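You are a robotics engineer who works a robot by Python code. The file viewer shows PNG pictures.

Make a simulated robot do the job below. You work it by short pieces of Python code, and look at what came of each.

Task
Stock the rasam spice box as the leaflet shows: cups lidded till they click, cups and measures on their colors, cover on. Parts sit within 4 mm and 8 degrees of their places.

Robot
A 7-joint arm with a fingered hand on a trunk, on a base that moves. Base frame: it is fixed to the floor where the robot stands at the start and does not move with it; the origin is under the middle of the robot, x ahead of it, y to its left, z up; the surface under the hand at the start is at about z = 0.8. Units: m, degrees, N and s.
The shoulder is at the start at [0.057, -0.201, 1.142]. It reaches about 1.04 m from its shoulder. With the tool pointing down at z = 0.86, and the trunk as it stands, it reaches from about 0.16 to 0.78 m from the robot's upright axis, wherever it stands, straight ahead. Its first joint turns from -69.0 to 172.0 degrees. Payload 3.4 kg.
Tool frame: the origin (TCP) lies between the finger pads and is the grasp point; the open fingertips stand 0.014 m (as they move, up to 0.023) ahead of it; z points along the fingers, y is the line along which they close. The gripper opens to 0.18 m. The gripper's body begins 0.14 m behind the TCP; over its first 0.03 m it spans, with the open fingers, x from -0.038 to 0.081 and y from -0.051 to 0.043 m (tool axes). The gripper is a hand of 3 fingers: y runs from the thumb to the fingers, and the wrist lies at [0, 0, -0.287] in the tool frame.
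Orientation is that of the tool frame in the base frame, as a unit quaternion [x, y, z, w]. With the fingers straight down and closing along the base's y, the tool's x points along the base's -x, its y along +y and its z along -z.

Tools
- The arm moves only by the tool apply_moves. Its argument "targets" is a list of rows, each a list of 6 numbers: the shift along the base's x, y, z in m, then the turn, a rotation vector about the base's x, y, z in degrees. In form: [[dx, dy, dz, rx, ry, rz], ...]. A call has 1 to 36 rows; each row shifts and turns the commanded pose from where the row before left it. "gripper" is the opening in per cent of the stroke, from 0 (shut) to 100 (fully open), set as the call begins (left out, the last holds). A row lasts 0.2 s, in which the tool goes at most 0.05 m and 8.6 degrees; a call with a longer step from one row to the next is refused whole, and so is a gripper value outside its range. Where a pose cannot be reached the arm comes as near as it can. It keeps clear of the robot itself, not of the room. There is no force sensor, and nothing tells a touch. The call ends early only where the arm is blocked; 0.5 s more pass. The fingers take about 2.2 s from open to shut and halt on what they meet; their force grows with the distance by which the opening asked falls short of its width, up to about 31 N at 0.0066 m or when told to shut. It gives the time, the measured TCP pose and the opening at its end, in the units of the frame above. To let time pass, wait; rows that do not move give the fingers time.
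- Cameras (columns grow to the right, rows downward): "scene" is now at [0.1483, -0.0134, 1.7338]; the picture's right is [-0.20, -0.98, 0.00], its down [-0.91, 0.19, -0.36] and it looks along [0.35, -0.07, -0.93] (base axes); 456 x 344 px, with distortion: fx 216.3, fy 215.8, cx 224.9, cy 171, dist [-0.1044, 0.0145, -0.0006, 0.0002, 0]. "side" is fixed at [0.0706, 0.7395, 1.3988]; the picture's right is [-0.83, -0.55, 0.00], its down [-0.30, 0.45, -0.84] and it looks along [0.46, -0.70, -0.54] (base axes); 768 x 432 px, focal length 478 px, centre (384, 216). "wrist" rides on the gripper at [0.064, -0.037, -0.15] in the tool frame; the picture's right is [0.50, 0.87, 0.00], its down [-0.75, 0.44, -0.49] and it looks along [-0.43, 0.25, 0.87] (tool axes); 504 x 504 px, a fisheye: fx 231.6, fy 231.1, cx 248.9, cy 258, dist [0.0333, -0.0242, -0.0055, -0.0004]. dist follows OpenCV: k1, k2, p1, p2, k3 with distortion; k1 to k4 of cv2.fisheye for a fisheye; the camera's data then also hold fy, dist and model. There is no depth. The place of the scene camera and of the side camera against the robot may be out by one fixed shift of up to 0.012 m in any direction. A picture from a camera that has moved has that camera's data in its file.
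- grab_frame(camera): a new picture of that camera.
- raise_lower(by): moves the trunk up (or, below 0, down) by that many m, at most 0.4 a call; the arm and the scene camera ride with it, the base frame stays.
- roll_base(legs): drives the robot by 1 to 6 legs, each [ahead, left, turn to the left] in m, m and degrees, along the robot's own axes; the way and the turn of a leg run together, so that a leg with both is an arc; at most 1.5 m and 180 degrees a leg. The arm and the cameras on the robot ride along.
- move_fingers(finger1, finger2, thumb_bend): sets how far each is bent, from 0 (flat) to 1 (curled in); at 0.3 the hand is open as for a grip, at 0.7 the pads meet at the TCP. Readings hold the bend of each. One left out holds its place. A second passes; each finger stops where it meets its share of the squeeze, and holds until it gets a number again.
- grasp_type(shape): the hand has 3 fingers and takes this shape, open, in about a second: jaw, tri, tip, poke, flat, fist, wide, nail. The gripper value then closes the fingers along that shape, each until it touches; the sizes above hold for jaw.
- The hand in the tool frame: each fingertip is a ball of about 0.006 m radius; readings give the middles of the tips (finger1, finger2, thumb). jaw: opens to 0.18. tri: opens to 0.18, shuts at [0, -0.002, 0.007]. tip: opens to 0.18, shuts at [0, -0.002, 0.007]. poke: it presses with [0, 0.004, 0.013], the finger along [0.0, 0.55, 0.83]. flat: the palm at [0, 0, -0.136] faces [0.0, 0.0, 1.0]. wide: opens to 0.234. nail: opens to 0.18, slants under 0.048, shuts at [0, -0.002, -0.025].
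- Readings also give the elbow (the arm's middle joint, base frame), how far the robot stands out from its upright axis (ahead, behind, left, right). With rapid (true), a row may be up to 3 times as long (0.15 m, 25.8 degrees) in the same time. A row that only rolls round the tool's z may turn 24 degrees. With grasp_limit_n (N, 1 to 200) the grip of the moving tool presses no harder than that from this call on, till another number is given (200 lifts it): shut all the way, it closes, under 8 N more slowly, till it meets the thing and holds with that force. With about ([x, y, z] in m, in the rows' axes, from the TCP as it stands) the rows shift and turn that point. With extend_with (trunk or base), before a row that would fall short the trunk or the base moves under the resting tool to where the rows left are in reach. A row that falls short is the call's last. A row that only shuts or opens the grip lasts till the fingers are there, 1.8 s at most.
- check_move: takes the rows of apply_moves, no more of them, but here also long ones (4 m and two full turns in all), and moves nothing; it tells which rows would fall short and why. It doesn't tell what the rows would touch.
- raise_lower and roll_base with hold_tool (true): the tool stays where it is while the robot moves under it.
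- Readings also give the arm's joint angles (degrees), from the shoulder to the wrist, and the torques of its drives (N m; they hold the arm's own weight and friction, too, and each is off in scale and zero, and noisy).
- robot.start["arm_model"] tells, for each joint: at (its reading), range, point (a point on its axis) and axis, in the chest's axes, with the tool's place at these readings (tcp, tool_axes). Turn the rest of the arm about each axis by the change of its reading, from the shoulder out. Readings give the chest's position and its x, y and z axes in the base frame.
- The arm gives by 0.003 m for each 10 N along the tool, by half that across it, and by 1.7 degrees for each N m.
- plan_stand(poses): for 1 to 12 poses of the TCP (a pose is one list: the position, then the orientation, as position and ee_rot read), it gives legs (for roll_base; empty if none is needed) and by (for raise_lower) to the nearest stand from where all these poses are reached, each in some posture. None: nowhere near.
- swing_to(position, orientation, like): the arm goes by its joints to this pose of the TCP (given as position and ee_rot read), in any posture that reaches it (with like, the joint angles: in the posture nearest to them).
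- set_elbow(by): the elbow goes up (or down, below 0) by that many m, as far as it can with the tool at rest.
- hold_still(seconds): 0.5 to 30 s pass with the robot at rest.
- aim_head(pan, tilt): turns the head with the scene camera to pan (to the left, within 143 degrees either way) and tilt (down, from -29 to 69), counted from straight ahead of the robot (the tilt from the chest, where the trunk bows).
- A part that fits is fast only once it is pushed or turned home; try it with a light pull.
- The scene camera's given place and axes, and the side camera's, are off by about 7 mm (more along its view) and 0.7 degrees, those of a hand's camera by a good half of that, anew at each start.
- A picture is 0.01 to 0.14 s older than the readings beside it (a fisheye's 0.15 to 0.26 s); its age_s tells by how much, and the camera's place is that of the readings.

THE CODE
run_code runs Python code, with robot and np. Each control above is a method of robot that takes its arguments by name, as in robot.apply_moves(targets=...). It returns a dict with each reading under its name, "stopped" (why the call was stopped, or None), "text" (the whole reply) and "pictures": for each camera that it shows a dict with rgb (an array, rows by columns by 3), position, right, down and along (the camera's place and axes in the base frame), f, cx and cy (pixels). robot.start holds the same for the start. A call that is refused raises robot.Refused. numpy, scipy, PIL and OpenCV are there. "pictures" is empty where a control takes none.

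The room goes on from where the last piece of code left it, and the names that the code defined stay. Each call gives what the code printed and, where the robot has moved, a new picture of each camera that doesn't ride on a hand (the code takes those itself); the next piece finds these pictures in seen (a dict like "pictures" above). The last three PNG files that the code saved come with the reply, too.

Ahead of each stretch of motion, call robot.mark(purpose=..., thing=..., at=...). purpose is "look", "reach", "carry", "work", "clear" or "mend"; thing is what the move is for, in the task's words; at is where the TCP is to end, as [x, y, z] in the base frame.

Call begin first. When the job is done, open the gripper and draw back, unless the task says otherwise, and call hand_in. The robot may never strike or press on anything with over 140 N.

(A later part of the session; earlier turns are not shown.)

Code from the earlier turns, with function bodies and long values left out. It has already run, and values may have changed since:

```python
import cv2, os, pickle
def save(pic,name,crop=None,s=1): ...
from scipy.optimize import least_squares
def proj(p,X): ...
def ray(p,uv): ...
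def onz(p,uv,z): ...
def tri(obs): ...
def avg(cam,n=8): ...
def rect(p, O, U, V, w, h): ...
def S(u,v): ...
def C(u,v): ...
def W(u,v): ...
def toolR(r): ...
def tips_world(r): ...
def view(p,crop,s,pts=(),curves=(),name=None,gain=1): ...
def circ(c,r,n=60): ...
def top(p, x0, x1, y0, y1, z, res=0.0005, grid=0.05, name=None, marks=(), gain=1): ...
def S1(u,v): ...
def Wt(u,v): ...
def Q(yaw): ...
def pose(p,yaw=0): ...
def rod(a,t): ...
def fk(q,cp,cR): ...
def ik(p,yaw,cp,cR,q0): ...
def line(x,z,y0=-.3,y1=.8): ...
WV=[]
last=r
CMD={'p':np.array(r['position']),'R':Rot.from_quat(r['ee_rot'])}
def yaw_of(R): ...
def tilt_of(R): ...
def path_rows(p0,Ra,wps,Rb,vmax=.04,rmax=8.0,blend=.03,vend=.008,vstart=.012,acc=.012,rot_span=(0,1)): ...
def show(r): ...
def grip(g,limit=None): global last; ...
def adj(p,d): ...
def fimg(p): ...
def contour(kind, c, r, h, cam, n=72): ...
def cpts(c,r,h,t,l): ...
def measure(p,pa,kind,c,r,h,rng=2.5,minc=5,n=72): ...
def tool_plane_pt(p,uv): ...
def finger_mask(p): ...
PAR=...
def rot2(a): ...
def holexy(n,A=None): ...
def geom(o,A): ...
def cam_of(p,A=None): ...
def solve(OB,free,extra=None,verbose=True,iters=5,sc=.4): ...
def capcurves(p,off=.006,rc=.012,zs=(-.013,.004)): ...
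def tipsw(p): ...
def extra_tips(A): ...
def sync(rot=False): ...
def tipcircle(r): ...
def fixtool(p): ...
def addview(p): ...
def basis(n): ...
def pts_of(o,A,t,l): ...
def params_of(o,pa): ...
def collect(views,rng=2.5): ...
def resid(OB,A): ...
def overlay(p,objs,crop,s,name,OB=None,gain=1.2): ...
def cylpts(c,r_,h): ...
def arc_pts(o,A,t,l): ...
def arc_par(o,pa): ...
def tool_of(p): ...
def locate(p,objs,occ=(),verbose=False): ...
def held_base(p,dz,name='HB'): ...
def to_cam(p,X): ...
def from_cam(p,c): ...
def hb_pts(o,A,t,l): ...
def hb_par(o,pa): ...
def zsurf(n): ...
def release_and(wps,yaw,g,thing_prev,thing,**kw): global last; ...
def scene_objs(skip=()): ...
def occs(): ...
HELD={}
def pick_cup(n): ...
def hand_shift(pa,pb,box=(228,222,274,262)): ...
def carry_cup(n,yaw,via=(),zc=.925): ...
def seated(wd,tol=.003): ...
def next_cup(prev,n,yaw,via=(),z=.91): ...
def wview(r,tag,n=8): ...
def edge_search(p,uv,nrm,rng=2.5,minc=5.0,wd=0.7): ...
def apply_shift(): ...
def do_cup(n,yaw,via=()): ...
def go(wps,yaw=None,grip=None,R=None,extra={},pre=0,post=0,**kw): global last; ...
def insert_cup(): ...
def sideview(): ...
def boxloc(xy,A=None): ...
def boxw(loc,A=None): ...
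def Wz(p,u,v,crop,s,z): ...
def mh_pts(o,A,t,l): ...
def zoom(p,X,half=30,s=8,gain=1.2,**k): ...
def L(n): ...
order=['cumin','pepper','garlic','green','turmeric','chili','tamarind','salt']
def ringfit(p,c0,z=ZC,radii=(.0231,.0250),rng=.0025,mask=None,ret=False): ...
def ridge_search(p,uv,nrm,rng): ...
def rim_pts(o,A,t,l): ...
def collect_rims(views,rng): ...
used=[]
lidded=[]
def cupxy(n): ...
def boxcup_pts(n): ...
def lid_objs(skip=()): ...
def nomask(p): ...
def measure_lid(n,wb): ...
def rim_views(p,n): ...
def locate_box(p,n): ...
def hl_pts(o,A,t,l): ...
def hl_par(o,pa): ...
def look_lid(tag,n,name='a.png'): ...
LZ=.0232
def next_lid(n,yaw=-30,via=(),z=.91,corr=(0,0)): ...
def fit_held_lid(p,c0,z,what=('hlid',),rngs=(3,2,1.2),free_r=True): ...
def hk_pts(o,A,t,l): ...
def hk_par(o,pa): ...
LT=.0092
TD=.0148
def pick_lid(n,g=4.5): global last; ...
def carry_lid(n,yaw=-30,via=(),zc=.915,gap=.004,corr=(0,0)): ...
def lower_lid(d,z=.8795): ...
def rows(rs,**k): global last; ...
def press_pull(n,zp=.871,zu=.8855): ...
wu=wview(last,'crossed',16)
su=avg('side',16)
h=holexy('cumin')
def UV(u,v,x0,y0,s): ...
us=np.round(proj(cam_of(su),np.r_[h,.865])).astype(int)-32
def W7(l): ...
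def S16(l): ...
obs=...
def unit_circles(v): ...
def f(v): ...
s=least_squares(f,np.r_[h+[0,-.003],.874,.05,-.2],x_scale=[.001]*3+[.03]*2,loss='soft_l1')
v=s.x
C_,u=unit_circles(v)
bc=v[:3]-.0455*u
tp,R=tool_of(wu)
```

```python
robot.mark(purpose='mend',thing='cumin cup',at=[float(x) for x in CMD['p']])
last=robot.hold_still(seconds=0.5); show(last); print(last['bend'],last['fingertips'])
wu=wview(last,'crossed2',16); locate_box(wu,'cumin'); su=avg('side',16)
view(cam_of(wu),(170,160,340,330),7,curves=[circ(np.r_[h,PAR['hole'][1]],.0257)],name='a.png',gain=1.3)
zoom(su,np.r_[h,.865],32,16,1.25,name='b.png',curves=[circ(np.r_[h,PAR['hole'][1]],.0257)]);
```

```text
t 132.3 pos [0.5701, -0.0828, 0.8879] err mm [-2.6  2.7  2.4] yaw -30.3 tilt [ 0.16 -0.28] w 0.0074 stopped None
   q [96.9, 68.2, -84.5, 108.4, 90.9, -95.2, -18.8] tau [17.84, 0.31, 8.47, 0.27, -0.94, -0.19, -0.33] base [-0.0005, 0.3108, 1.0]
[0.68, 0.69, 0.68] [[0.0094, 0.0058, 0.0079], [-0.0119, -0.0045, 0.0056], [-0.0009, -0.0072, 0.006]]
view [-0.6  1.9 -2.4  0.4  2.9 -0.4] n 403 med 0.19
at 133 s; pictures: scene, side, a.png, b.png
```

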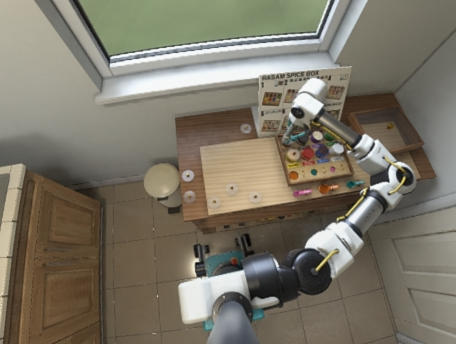

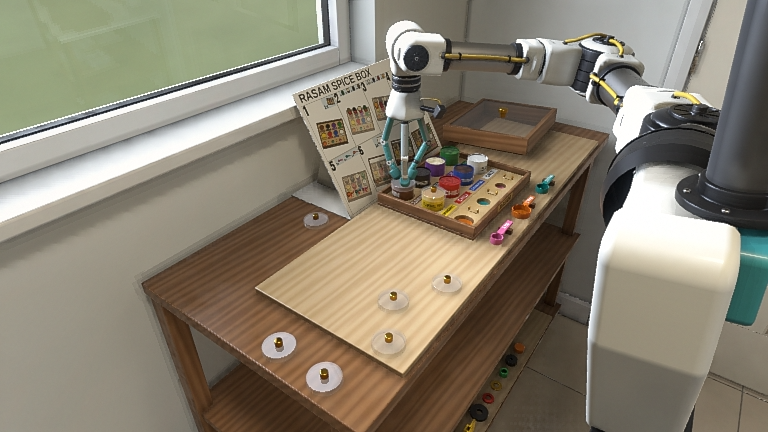

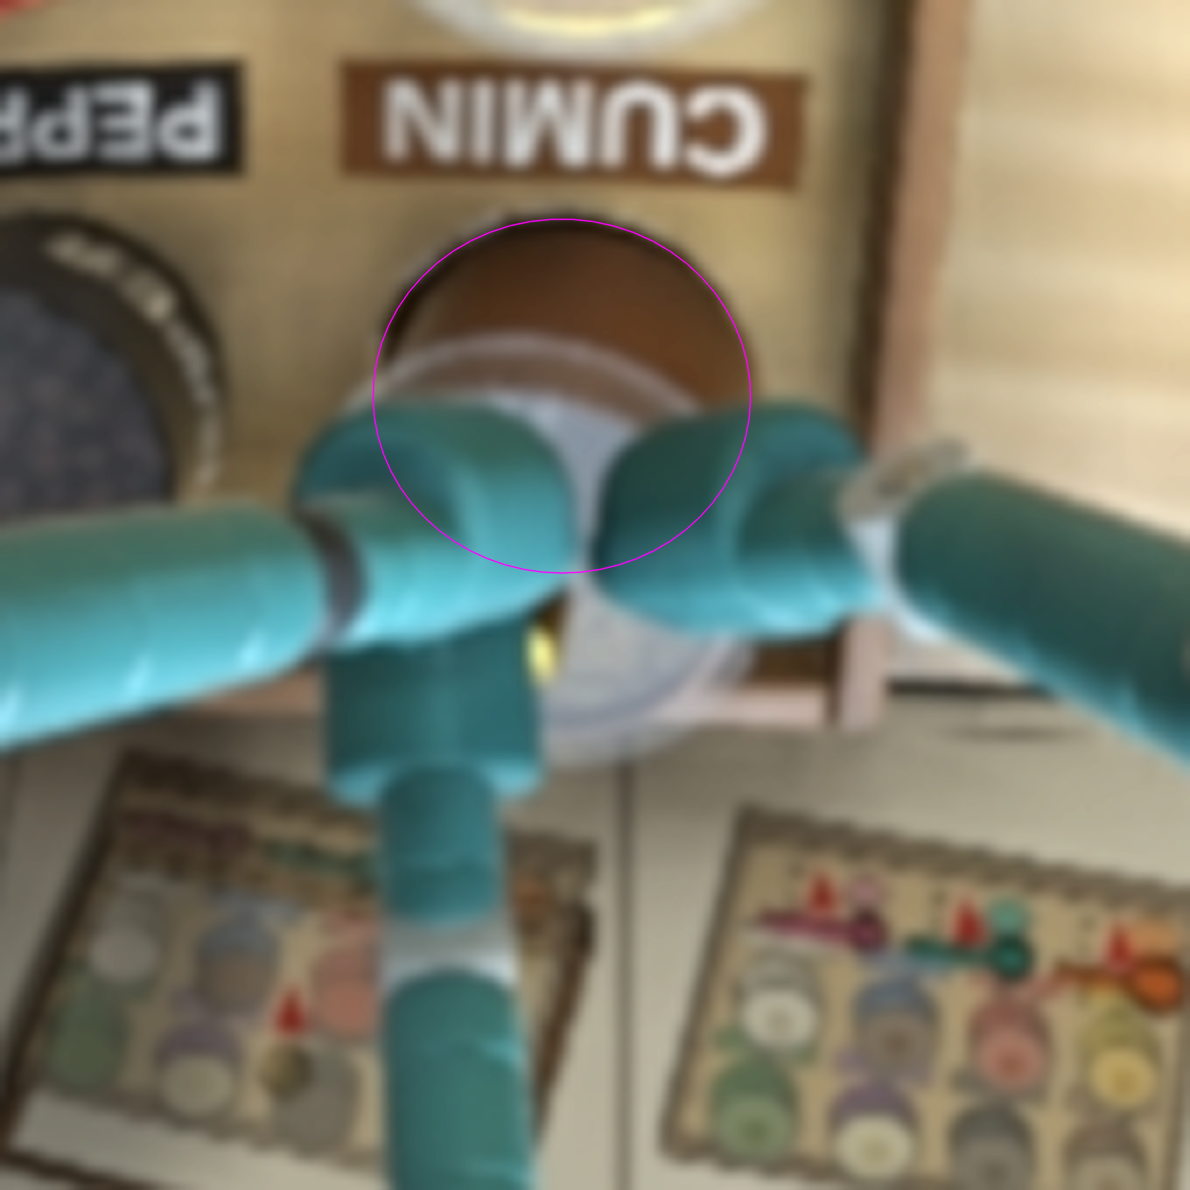

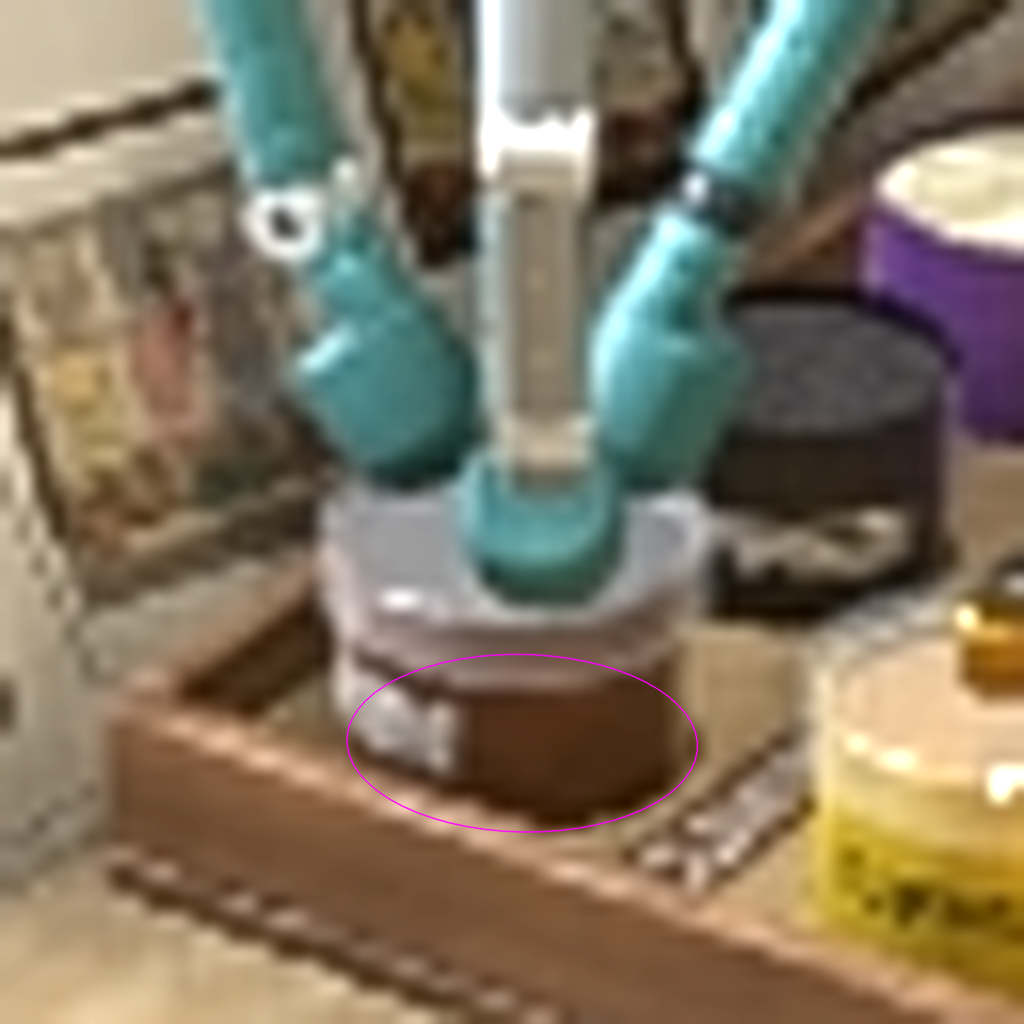

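```python
last=robot.apply_moves(targets=[[0.]*6]*2,gripper=15); show(last); print(last['bend'],last['fingertips'])
wu=wview(last,'released',16); locate_box(wu,'cumin'); su=avg('side',16)
cs=[circ(np.r_[h,PAR['hole'][1]],.0257),circ(np.r_[h,.865],.027)]
view(cam_of(wu),(170,160,340,330),7,curves=cs,name='a.png',gain=1.3)
zoom(su,np.r_[h,.865],32,16,1.25,name='b.png',curves=cs);
```

```text
t 133.5 pos [0.5706, -0.0826, 0.886] err mm [-2.1  2.9  0.5] yaw -30.1 tilt [ 0.19 -0.17] w 0.0276 stopped None
   q [96.7, 68.2, -84.6, 108.5, 90.9, -95.0, -18.9] tau [18.57, 1.36, 8.99, 0.83, -0.79, -0.27, -0.29] base [-0.0005, 0.3108, 1.0]
[0.64, 0.64, 0.64] [[0.0173, 0.0102, 0.0068], [-0.0187, 0.0095, 0.0073], [0.0001, -0.0196, 0.0073]]
view [-0.4  0.4  0.8  0.   0.  -0.1] n 381 med 0.19
at 134 s; pictures: scene, side, a.png, b.png
```

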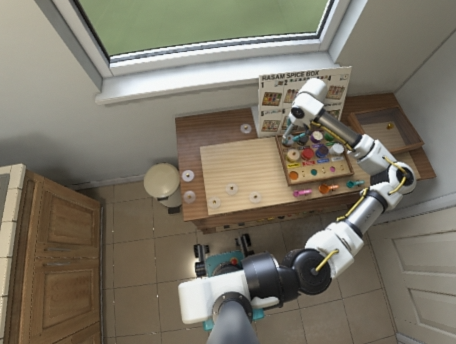

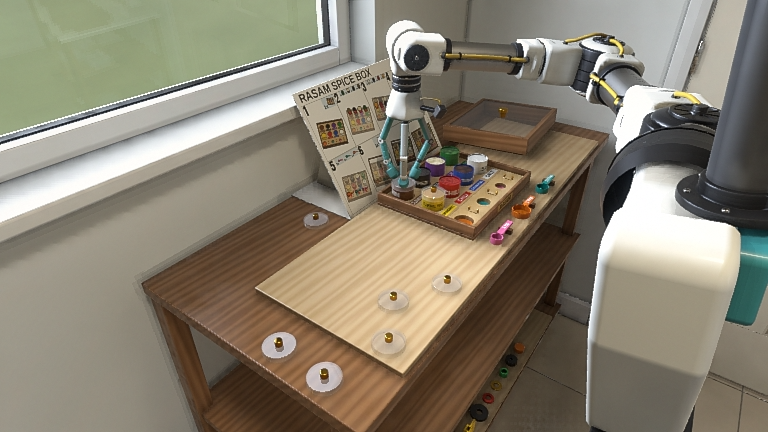

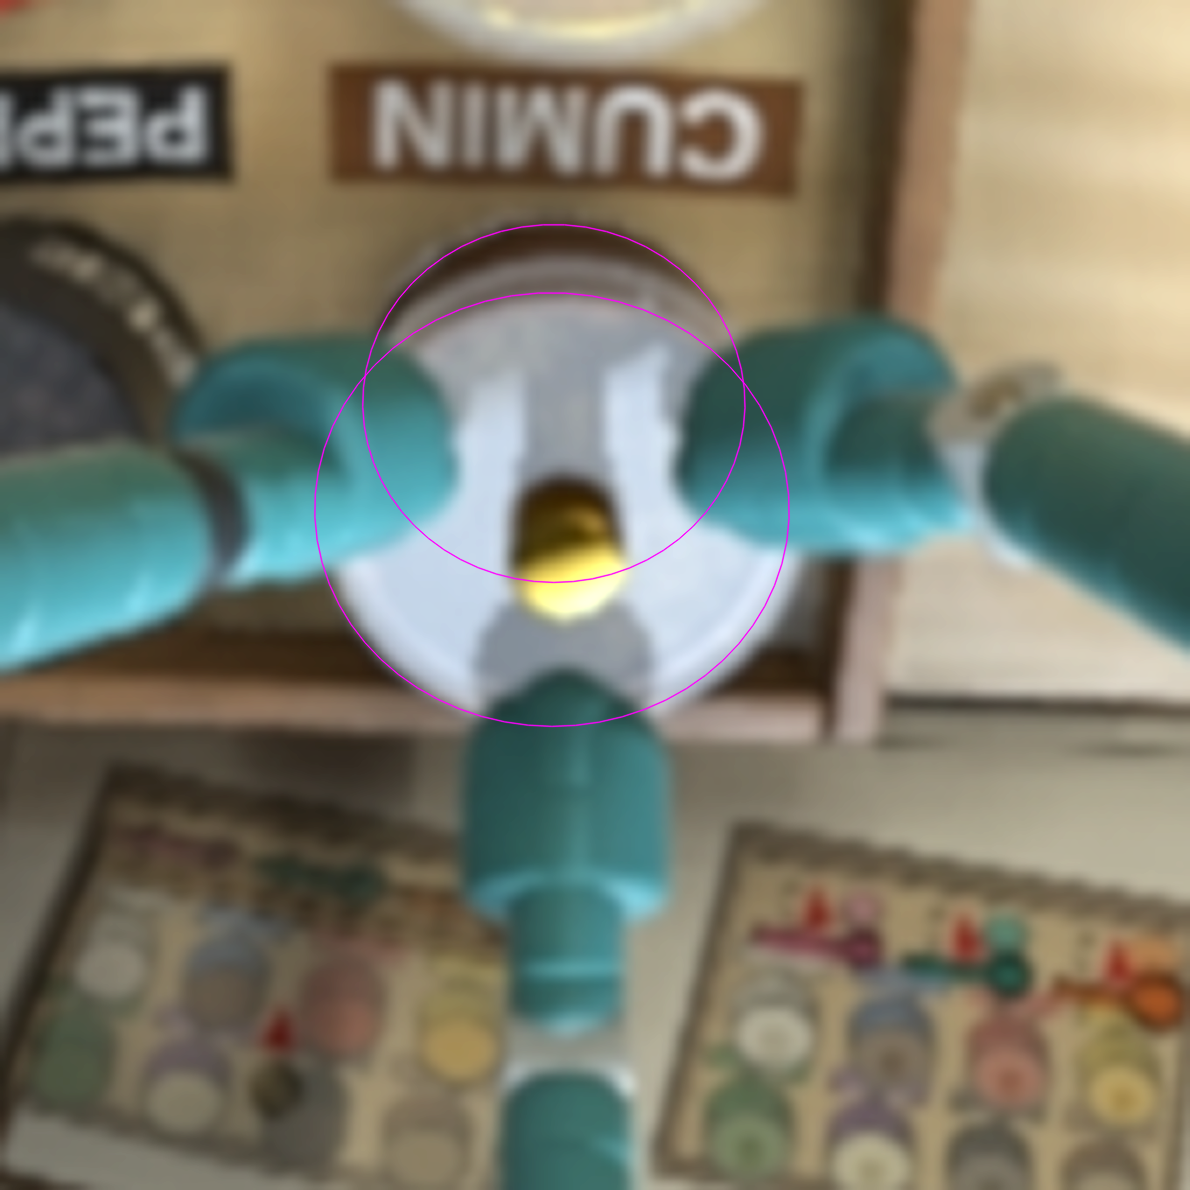

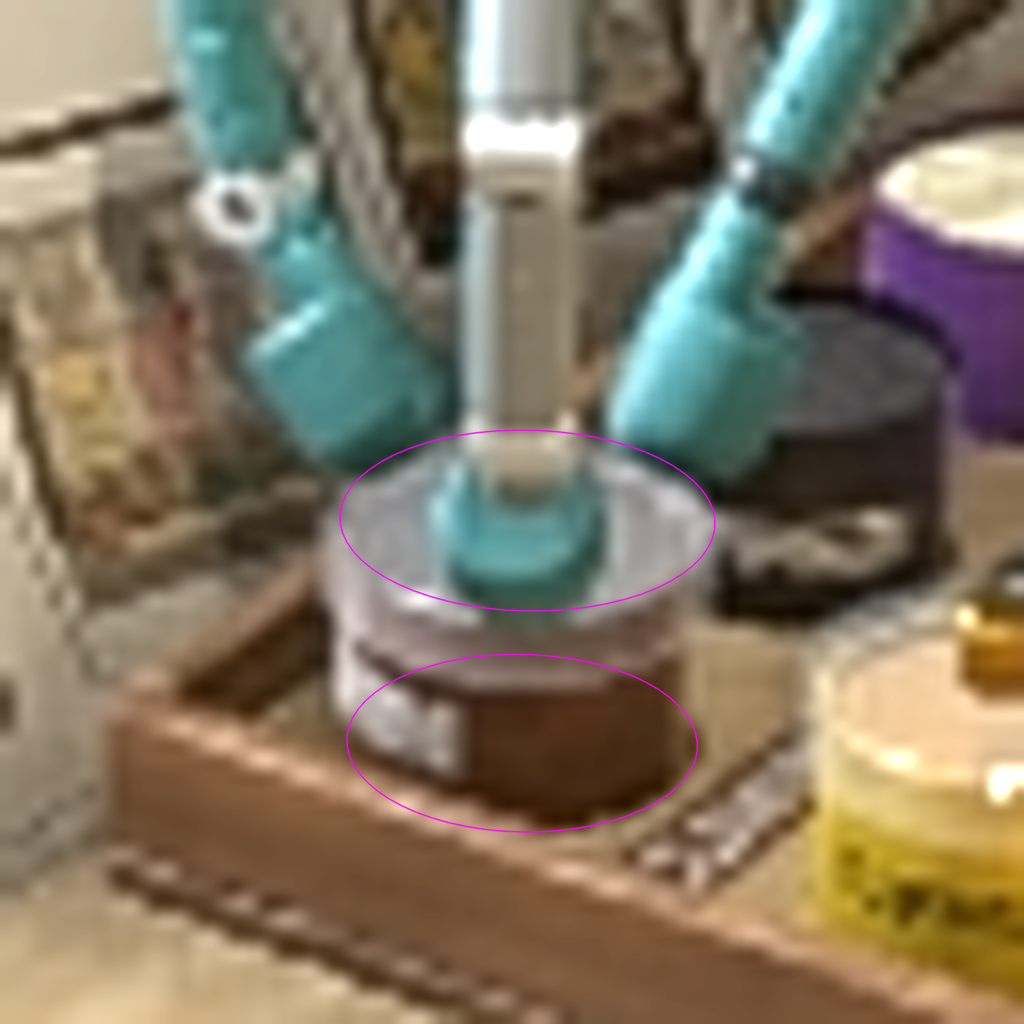

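```python
lidded.append('cumin')
n='L1'; p=CMD['p']; c=PAR[n]+np.array([.0005,-.0008])
robot.mark(purpose='reach',thing='lid',at=[float(c[0]),float(c[1]),zsurf(n)+LZ])
r=go([[p[0],p[1],.91],[.585,.098,.91],[c[0],c[1]+.008,.885],[c[0],c[1],.85],[c[0],c[1],zsurf(n)+LZ]],yaw=-45,vend=.003,vstart=.008,acc=.009,rot_span=(.1,.5),blend=.025)
wa=wview(r,'at '+n)
def fit_lid_here(p,n):
    # the lid's place in this picture, the camera taken as read
    tp,R=tool_of(p); old=PAR[n].copy()
    for rng in (3.5,2,1.2):
        O=collect([(p,[('lid',n),('knob',n)])],rng); solve(O,[n],verbose=0,iters=3)
    e=tp-np.r_[PAR[n],zsurf(n)]; PAR[n]=old; return e
print('tool - lid',np.round(fit_lid_here(wa,n)*1000,1))
overlay(wa,[('lid',n)],(100,100,400,340),4,'a.png');
```

```text
t 136.9 pos [0.695, 0.086, 0.8249] err mm [-3.2  2.9  1.5] yaw -45.0 tilt [ 0.02 -0.26] w 0.0278 stopped None
   q [94.0, 39.1, -89.2, 85.9, 87.2, -89.0, 2.7] tau [23.04, 0.38, 7.33, -0.01, -0.62, -0.01, -0.22] base [-0.0005, 0.3108, 1.0]
tool - lid [-2.7  0.5 24.1]
at 137 s; pictures: scene, side, a.png
```

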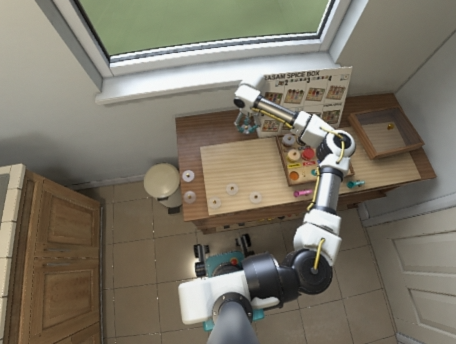

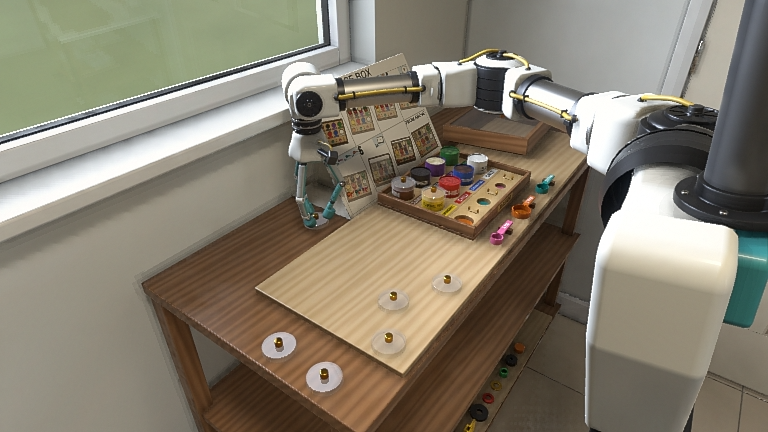

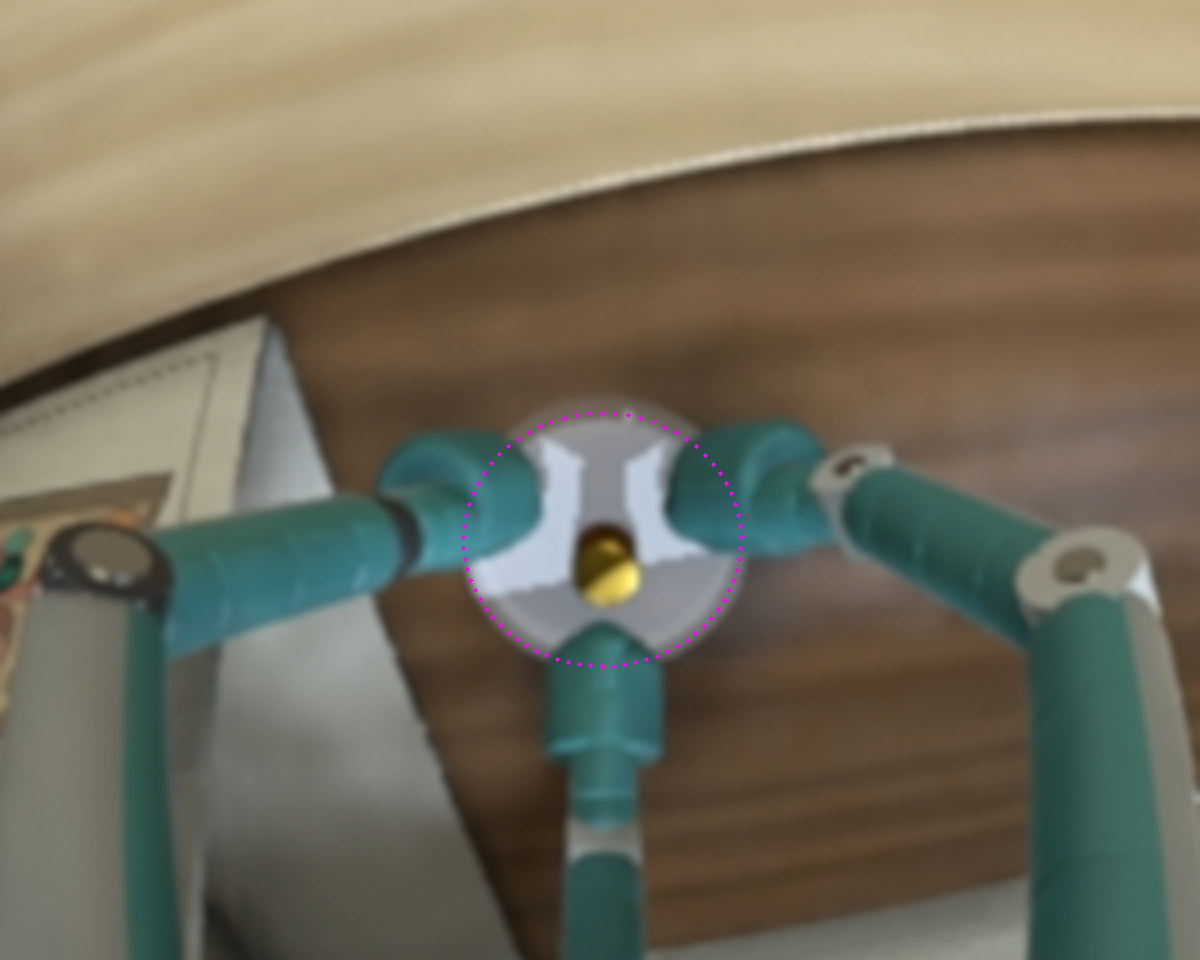

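```python
CMD['p']=CMD['p']+np.array([-.001,.0008,0])
def pick_lid(n,e=(0,0),g=4.0,lim=5):
    global last
    e=np.array(e[:2]); rs=[[0,0,0]]*2
    if np.linalg.norm(e)>.0015: rs=[[-e[0],-e[1],.0008],[0,0,-.0008]]+rs[:1]
    r=rows(rs,gripper=g,grasp_limit_n=lim)
    wb=wview(r,'grip '+n); tp,R=tool_of(wb)
    c,rad=tipcircle(r); X=tp+R@np.r_[c,0]; z=zsurf(n)+LT; print('   tips',r['fingertips'],'centre',np.round(c*1000,1),'r %.1f'%(rad*1000),'by tips',X[:2].round(4),'dz %.1f'%((tp[2]-z)*1000))
    z=tp[2]-TD
    q,O=fit_held_lid(wb,X,z,what=('hlid','hknob')); ctr=np.r_[PAR['HL'],z]; off=R.T@(ctr-tp); off[2]=TD
    HELD.clear(); HELD.update(lid=n,w=wb,off=off,rad=rad)
    if n not in used: used.append(n)
    return overlay(q,[('hlid',0),('hknob',0)],(196,186,306,281),6,None,O,gain=1.1)
i1=pick_lid('L1',(-.0023,.0005)); save(i1,'b.png')
```

```text
t 138.0 pos [0.6983, 0.0846, 0.8242] err mm [-1.2  1.2  0.8] yaw -45.0 tilt [ 0.06 -0.15] w 0.013 stopped None
   q [93.9, 38.7, -89.1, 85.1, 87.1, -88.9, 2.3] tau [23.59, 1.6, 7.67, 0.83, -0.91, -0.24, -0.17] base [-0.0005, 0.3108, 1.0]
   tips [[0.0102, 0.0043, 0.0067], [-0.0092, 0.004, 0.0063], [-0.0002, -0.011, 0.0051]] centre [ 0.6 -0.3] r 10.7 by tips [0.699  0.0847] dz 14.9
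   hlid [array([0.6999, 0.0846]), array([0.0273])] n 43 med 0.11
   hknob [array([0.6998, 0.0846])] n 28 med 0.10
at 138 s; pictures: scene, side, b.png
```

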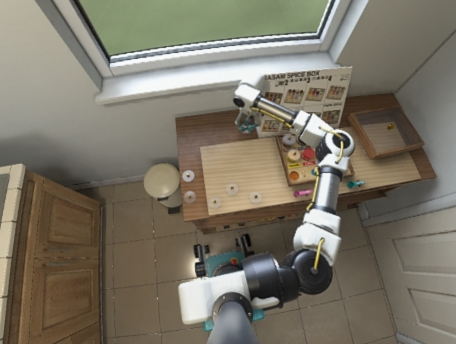

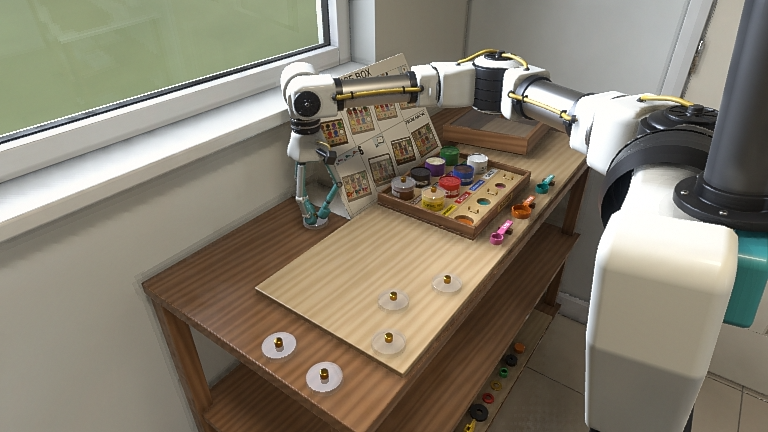

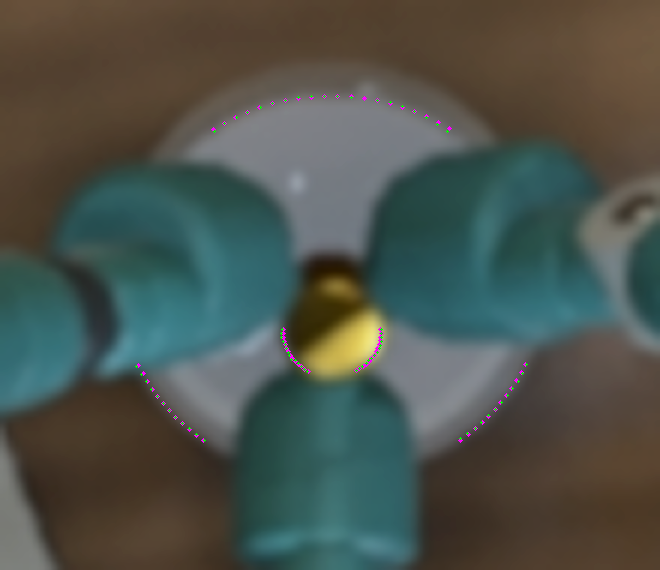

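```python
i2=carry_lid('pepper',via=[(.585,.098)],zc=.912); save(np.hstack([i1,i2]),'b.png'); print(last['fingertips'])
zoom(avg('side'),np.r_[cupxy('pepper'),.87],25,16,1.2,name='c.png');
```

```text
t 141.6 pos [0.5668, -0.1543, 0.8909] err mm [-1.   2.6 -0.1] yaw -30.4 tilt [ 0.16 -0.28] w 0.0124 stopped None
   q [99.0, 72.4, -85.9, 102.6, 91.1, -95.6, -28.5] tau [16.81, 0.61, 8.47, 0.36, -0.83, -0.21, -0.15] base [-0.0005, 0.3108, 1.0]
view [-0.6  0.3 -0.8  0.3  1.5 -0.5] n 480 med 0.12
   hlid [array([ 0.5684, -0.1564]), array([0.0271])] n 42 med 0.15
   hknob [array([ 0.5687, -0.1561])] n 28 med 0.10
true-cmd [0.3 0.9 0.5] tips r 11.1 gap 4.5
delta by table [-0.3 -0.8] tips [-0.  -0.5] disc [-0.4 -0.2] knob [-0.7 -0.6]
[[0.0102, 0.0043, 0.0067], [-0.0099, 0.0047, 0.0074], [0.0001, -0.0112, 0.0068]]
at 142 s; pictures: scene, side, a.png, b.png, c.png
```

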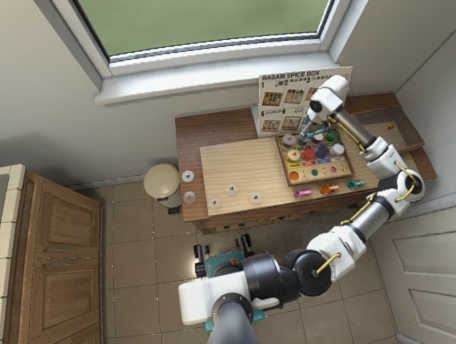

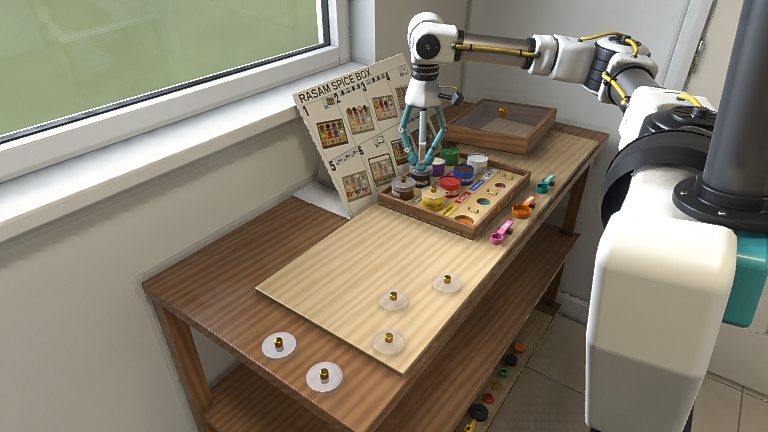

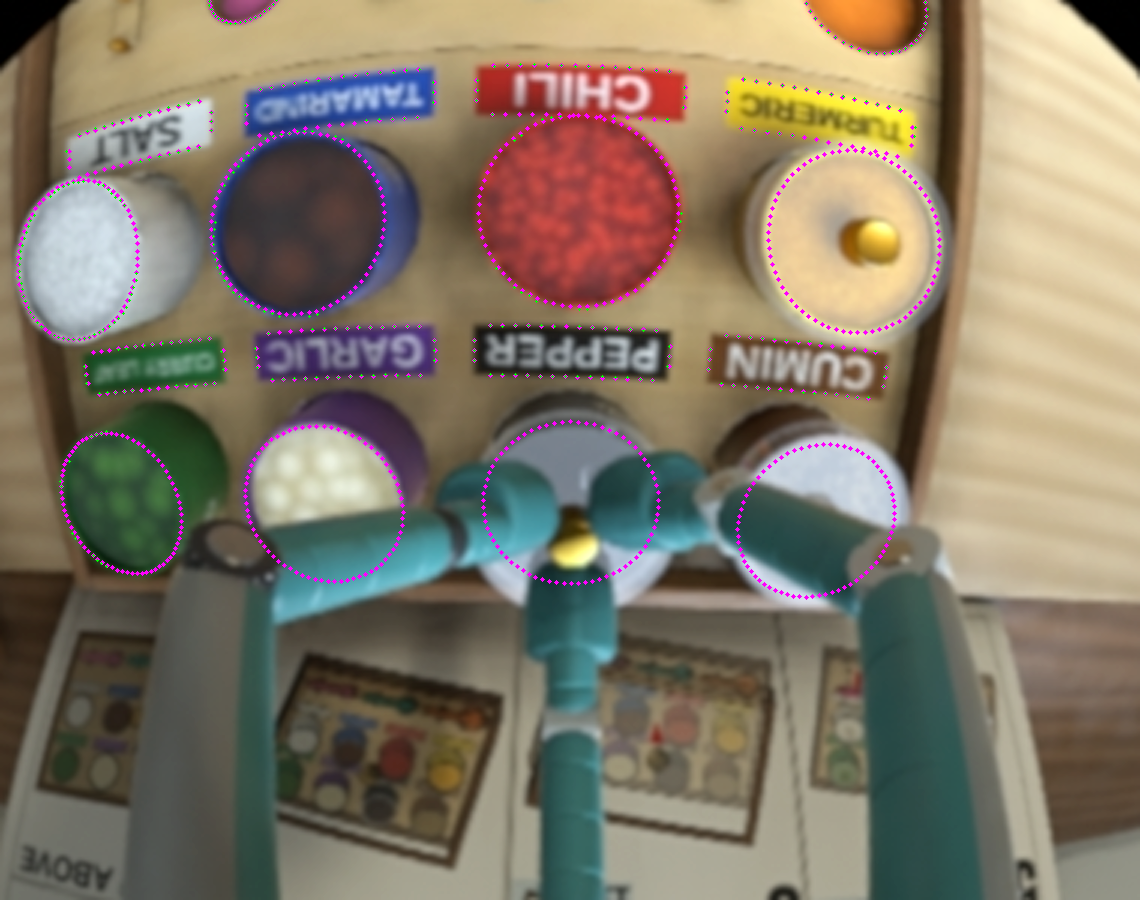

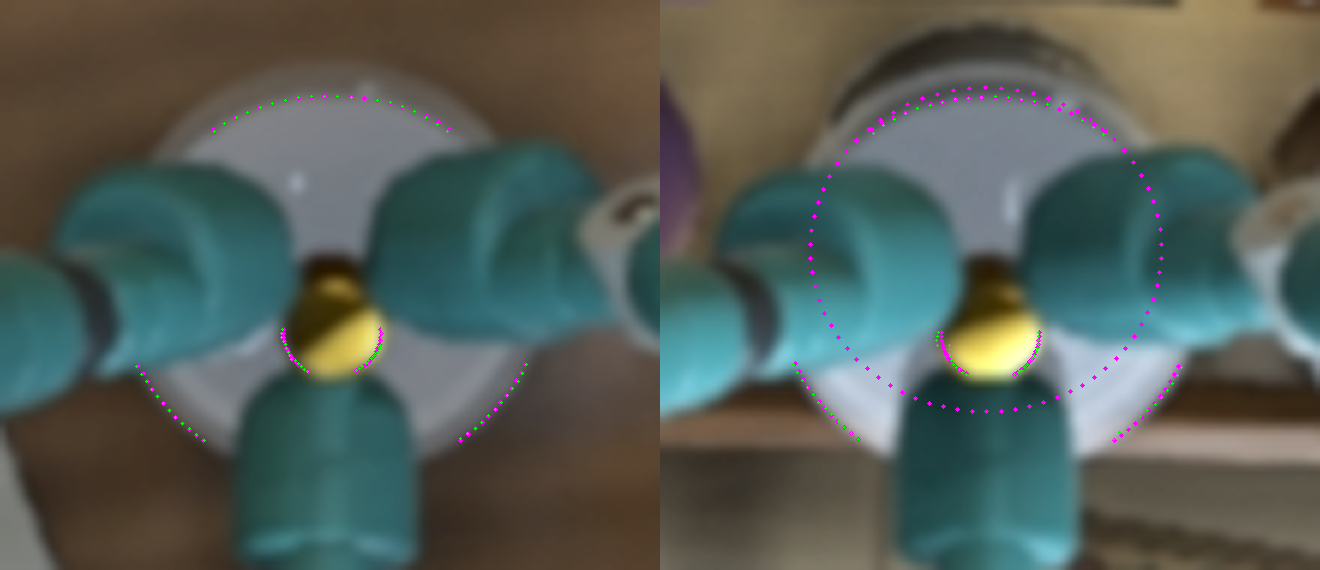

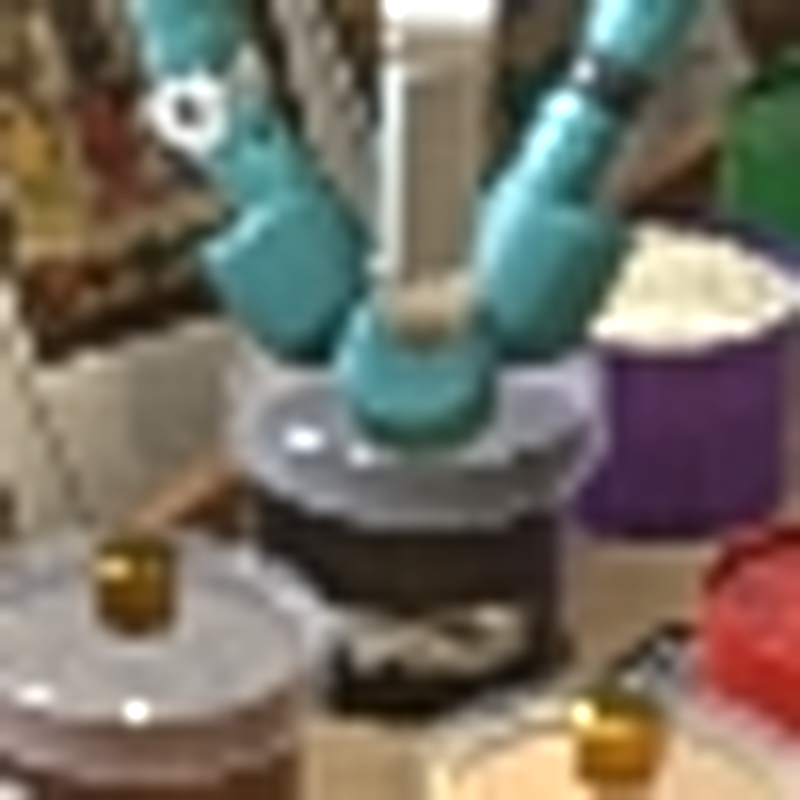

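```python
def refit_cups():
    vs=[]
    for p in WV:
        t=p['tag'].split('#')[0]
        if t.startswith('lid over') or t.startswith('pressed'):
            n=t.split()[-1] if t.split()[-1] in order else t.split()[-2]
            vs.append((p,[m for m in order if m not in lidded and m!=n and np.linalg.norm(holexy(m)-p['position'][:2])<.13],[cylpts(p['tp']-[0,0,.012],.03,.012)]))
    O=collect_rims(vs,1.3); ns=sorted({o[1][1] for o in O}); solve(O,['c_'+m for m in ns])
def seat_lid(n,d):
    lower_lid(d,z=.8785)
    w=wview(last,'lid on '+n); locate_box(w,n); z=tool_of(w)[0][2]; print('z after lowering %.4f'%z)
    if z<.8808: press_pull(n,zp=.8705,zu=.885); return True
    look_lid('lid on',n); return False
ok=seat_lid('pepper',(0,-.0003))
```

```text
t 142.9 pos [0.567, -0.1555, 0.8807] err mm [-0.8  1.7  2.2] yaw -30.3 tilt [ 0.3 -0.2] w 0.0117 stopped None
   q [97.9, 72.6, -86.1, 102.8, 90.5, -94.3, -28.7] tau [14.71, 1.96, 6.84, 0.99, -0.66, -0.75, -0.25] base [-0.0005, 0.3108, 1.0]
view [ 0.7  0.6  0.2  0.9 -0.2  0.6] n 511 med 0.19
z after lowering 0.8805
t 143.8 pos [0.5672, -0.1548, 0.8804] err mm [-0.6  2.4  9.9] yaw -30.4 tilt [ 0.6 -0.4] w 0.0132 stopped None
   q [97.5, 72.6, -86.1, 102.7, 90.2, -93.9, -28.8] tau [8.38, 0.63, 2.03, -0.23, 0.3, -0.24, -0.25] base [-0.0005, 0.3108, 1.0]
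view [-0.5  0.7  0.7  1.3  1.3 -1.1] n 515 med 0.19
pressed z 0.8792 [[0.0106, 0.004, 0.006], [-0.0097, 0.0045, 0.0067], [0.0002, -0.0112, 0.0058]]
t 145.0 pos [0.5668, -0.1567, 0.8846] err mm [-1.   0.5 -0.4] yaw -30.5 tilt [ 0.27 -0.31] w 0.0121 stopped None
   q [97.9, 72.7, -85.5, 102.9, 90.7, -95.1, -28.6] tau [17.72, -0.78, 9.39, 1.04, -0.9, -0.41, -0.23] base [-0.0004, 0.3107, 1.0]
view [ 0.2 -0.9 -0.1  0.6  0.6 -1.3] n 511 med 0.20
pulled z 0.8831 [[0.0094, 0.0047, 0.0069], [-0.0096, 0.0042, 0.0066], [0.0003, -0.0109, 0.007]]
at 145 s; pictures: scene, side, a.png
```

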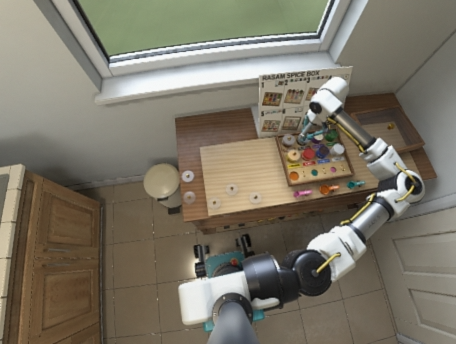

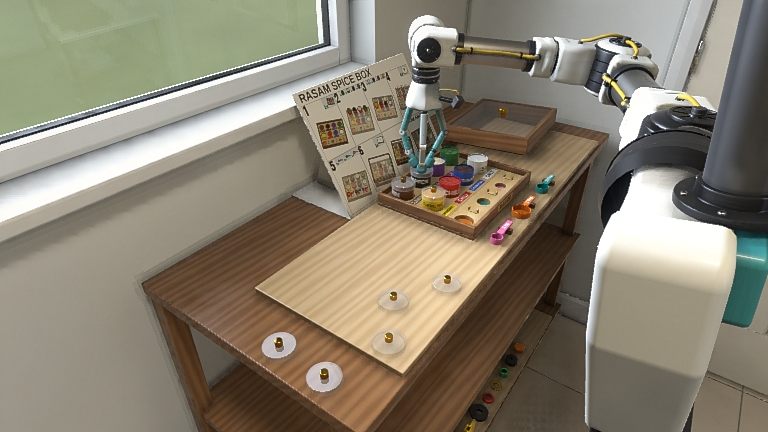

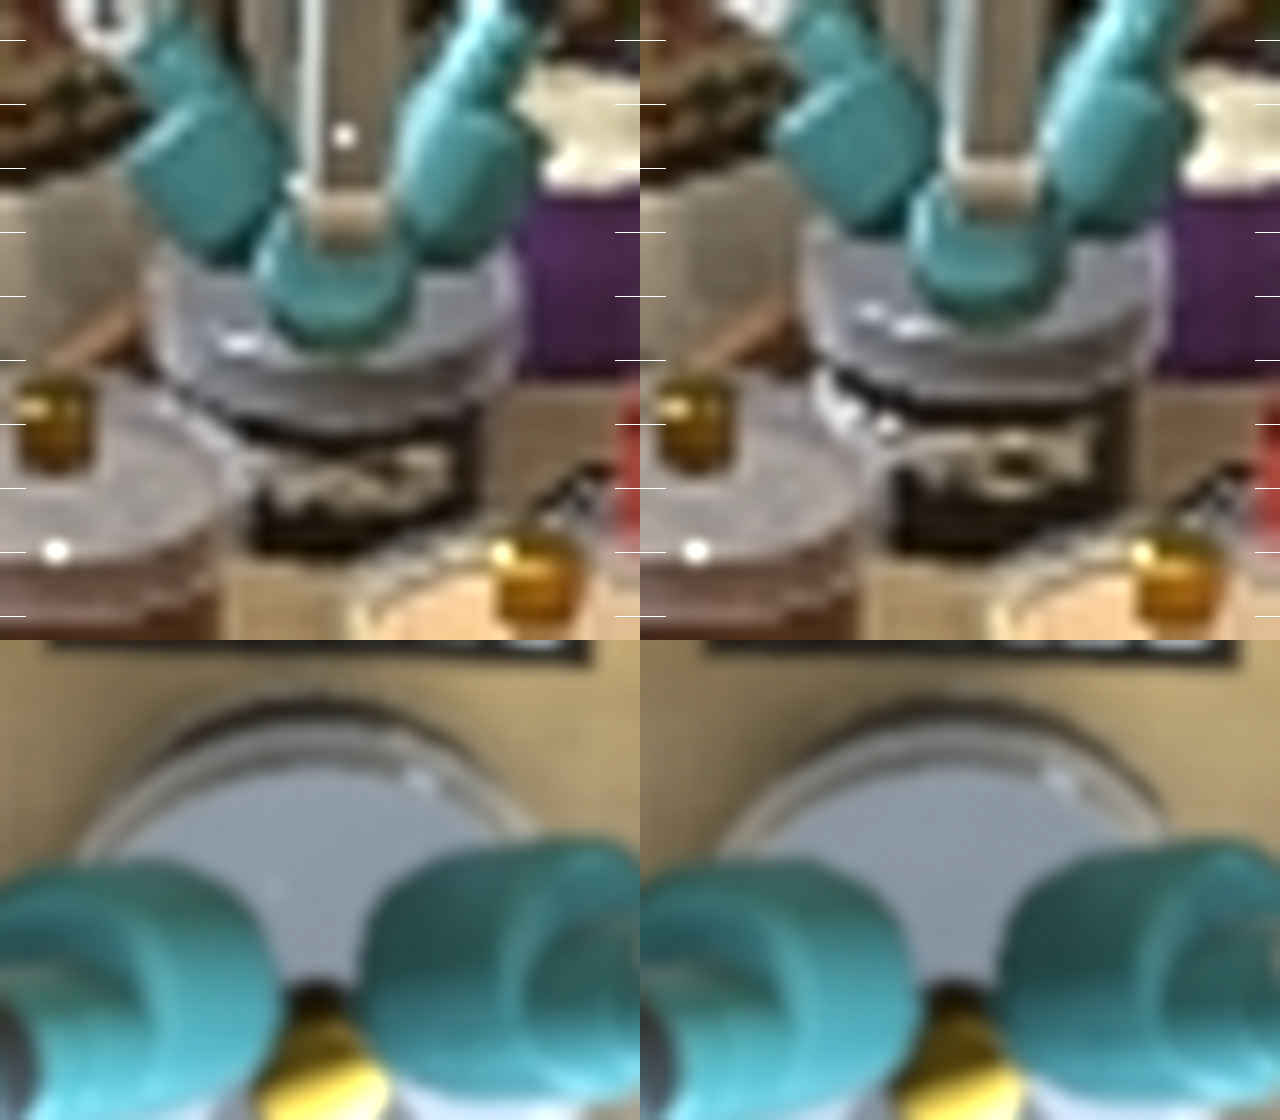

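```python
def next_lid(prev,n,yaw=-30,via=(),z=.91):
    go(np.r_[CMD['p'][:2],.879],vstart=.004,vend=.003,vmax=.004); lidded.append(prev)
    p=CMD['p']; c=PAR[n]
    r=release_and([[p[0],p[1],z]]+[[v[0],v[1],z] for v in via]+[[c[0],c[1],z-.02],[c[0],c[1],zsurf(n)+LZ]],yaw,15,'lid','lid',vend=.003,vstart=.008,acc=.009,rot_span=(.15,.75),blend=.02)
    wa=wview(r,'at '+n); e=fit_lid_here(wa,n); print('tool - lid',np.round(e*1000,1))
    overlay(wa,[('lid',n)],(100,100,400,340),3,'a.png'); 
    view(cam_of(avg('side')),(380,135,500,225),9,name='b.png',gain=1.2); return e
refit_cups()
e=next_lid('pepper','L7',yaw=-10)
```

```text
c_chili [0.4 0.2] +- [0.1 0.1]
c_tamarind [1.5 0.1] +- [0.1 0.1]
median |res| 0.404
t 145.9 pos [0.568, -0.1557, 0.8809] err mm [0.2 1.5 1.9] yaw -30.5 tilt [ 0.27 -0.31] w 0.012 stopped None
   q [97.5, 72.5, -85.6, 102.7, 90.4, -94.6, -28.7] tau [16.16, 0.11, 7.97, 0.3, -0.42, -0.06, -0.28] base [-0.0005, 0.3108, 1.0]
t 152.6 pos [0.5036, 0.3999, 0.8266] err mm [-0.6  2.   3.2] yaw -10.4 tilt [0.12 0.1 ] w 0.0272 stopped None
   q [94.1, 16.1, -91.2, 110.9, 86.2, -89.2, 16.2] tau [22.21, 1.25, 8.36, 1.09, -0.85, -0.32, -0.26] base [-0.0005, 0.3108, 1.0]
tool - lid [-0.2 -0.1 25.5]
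at 153 s; pictures: scene, side, a.png, b.png
```

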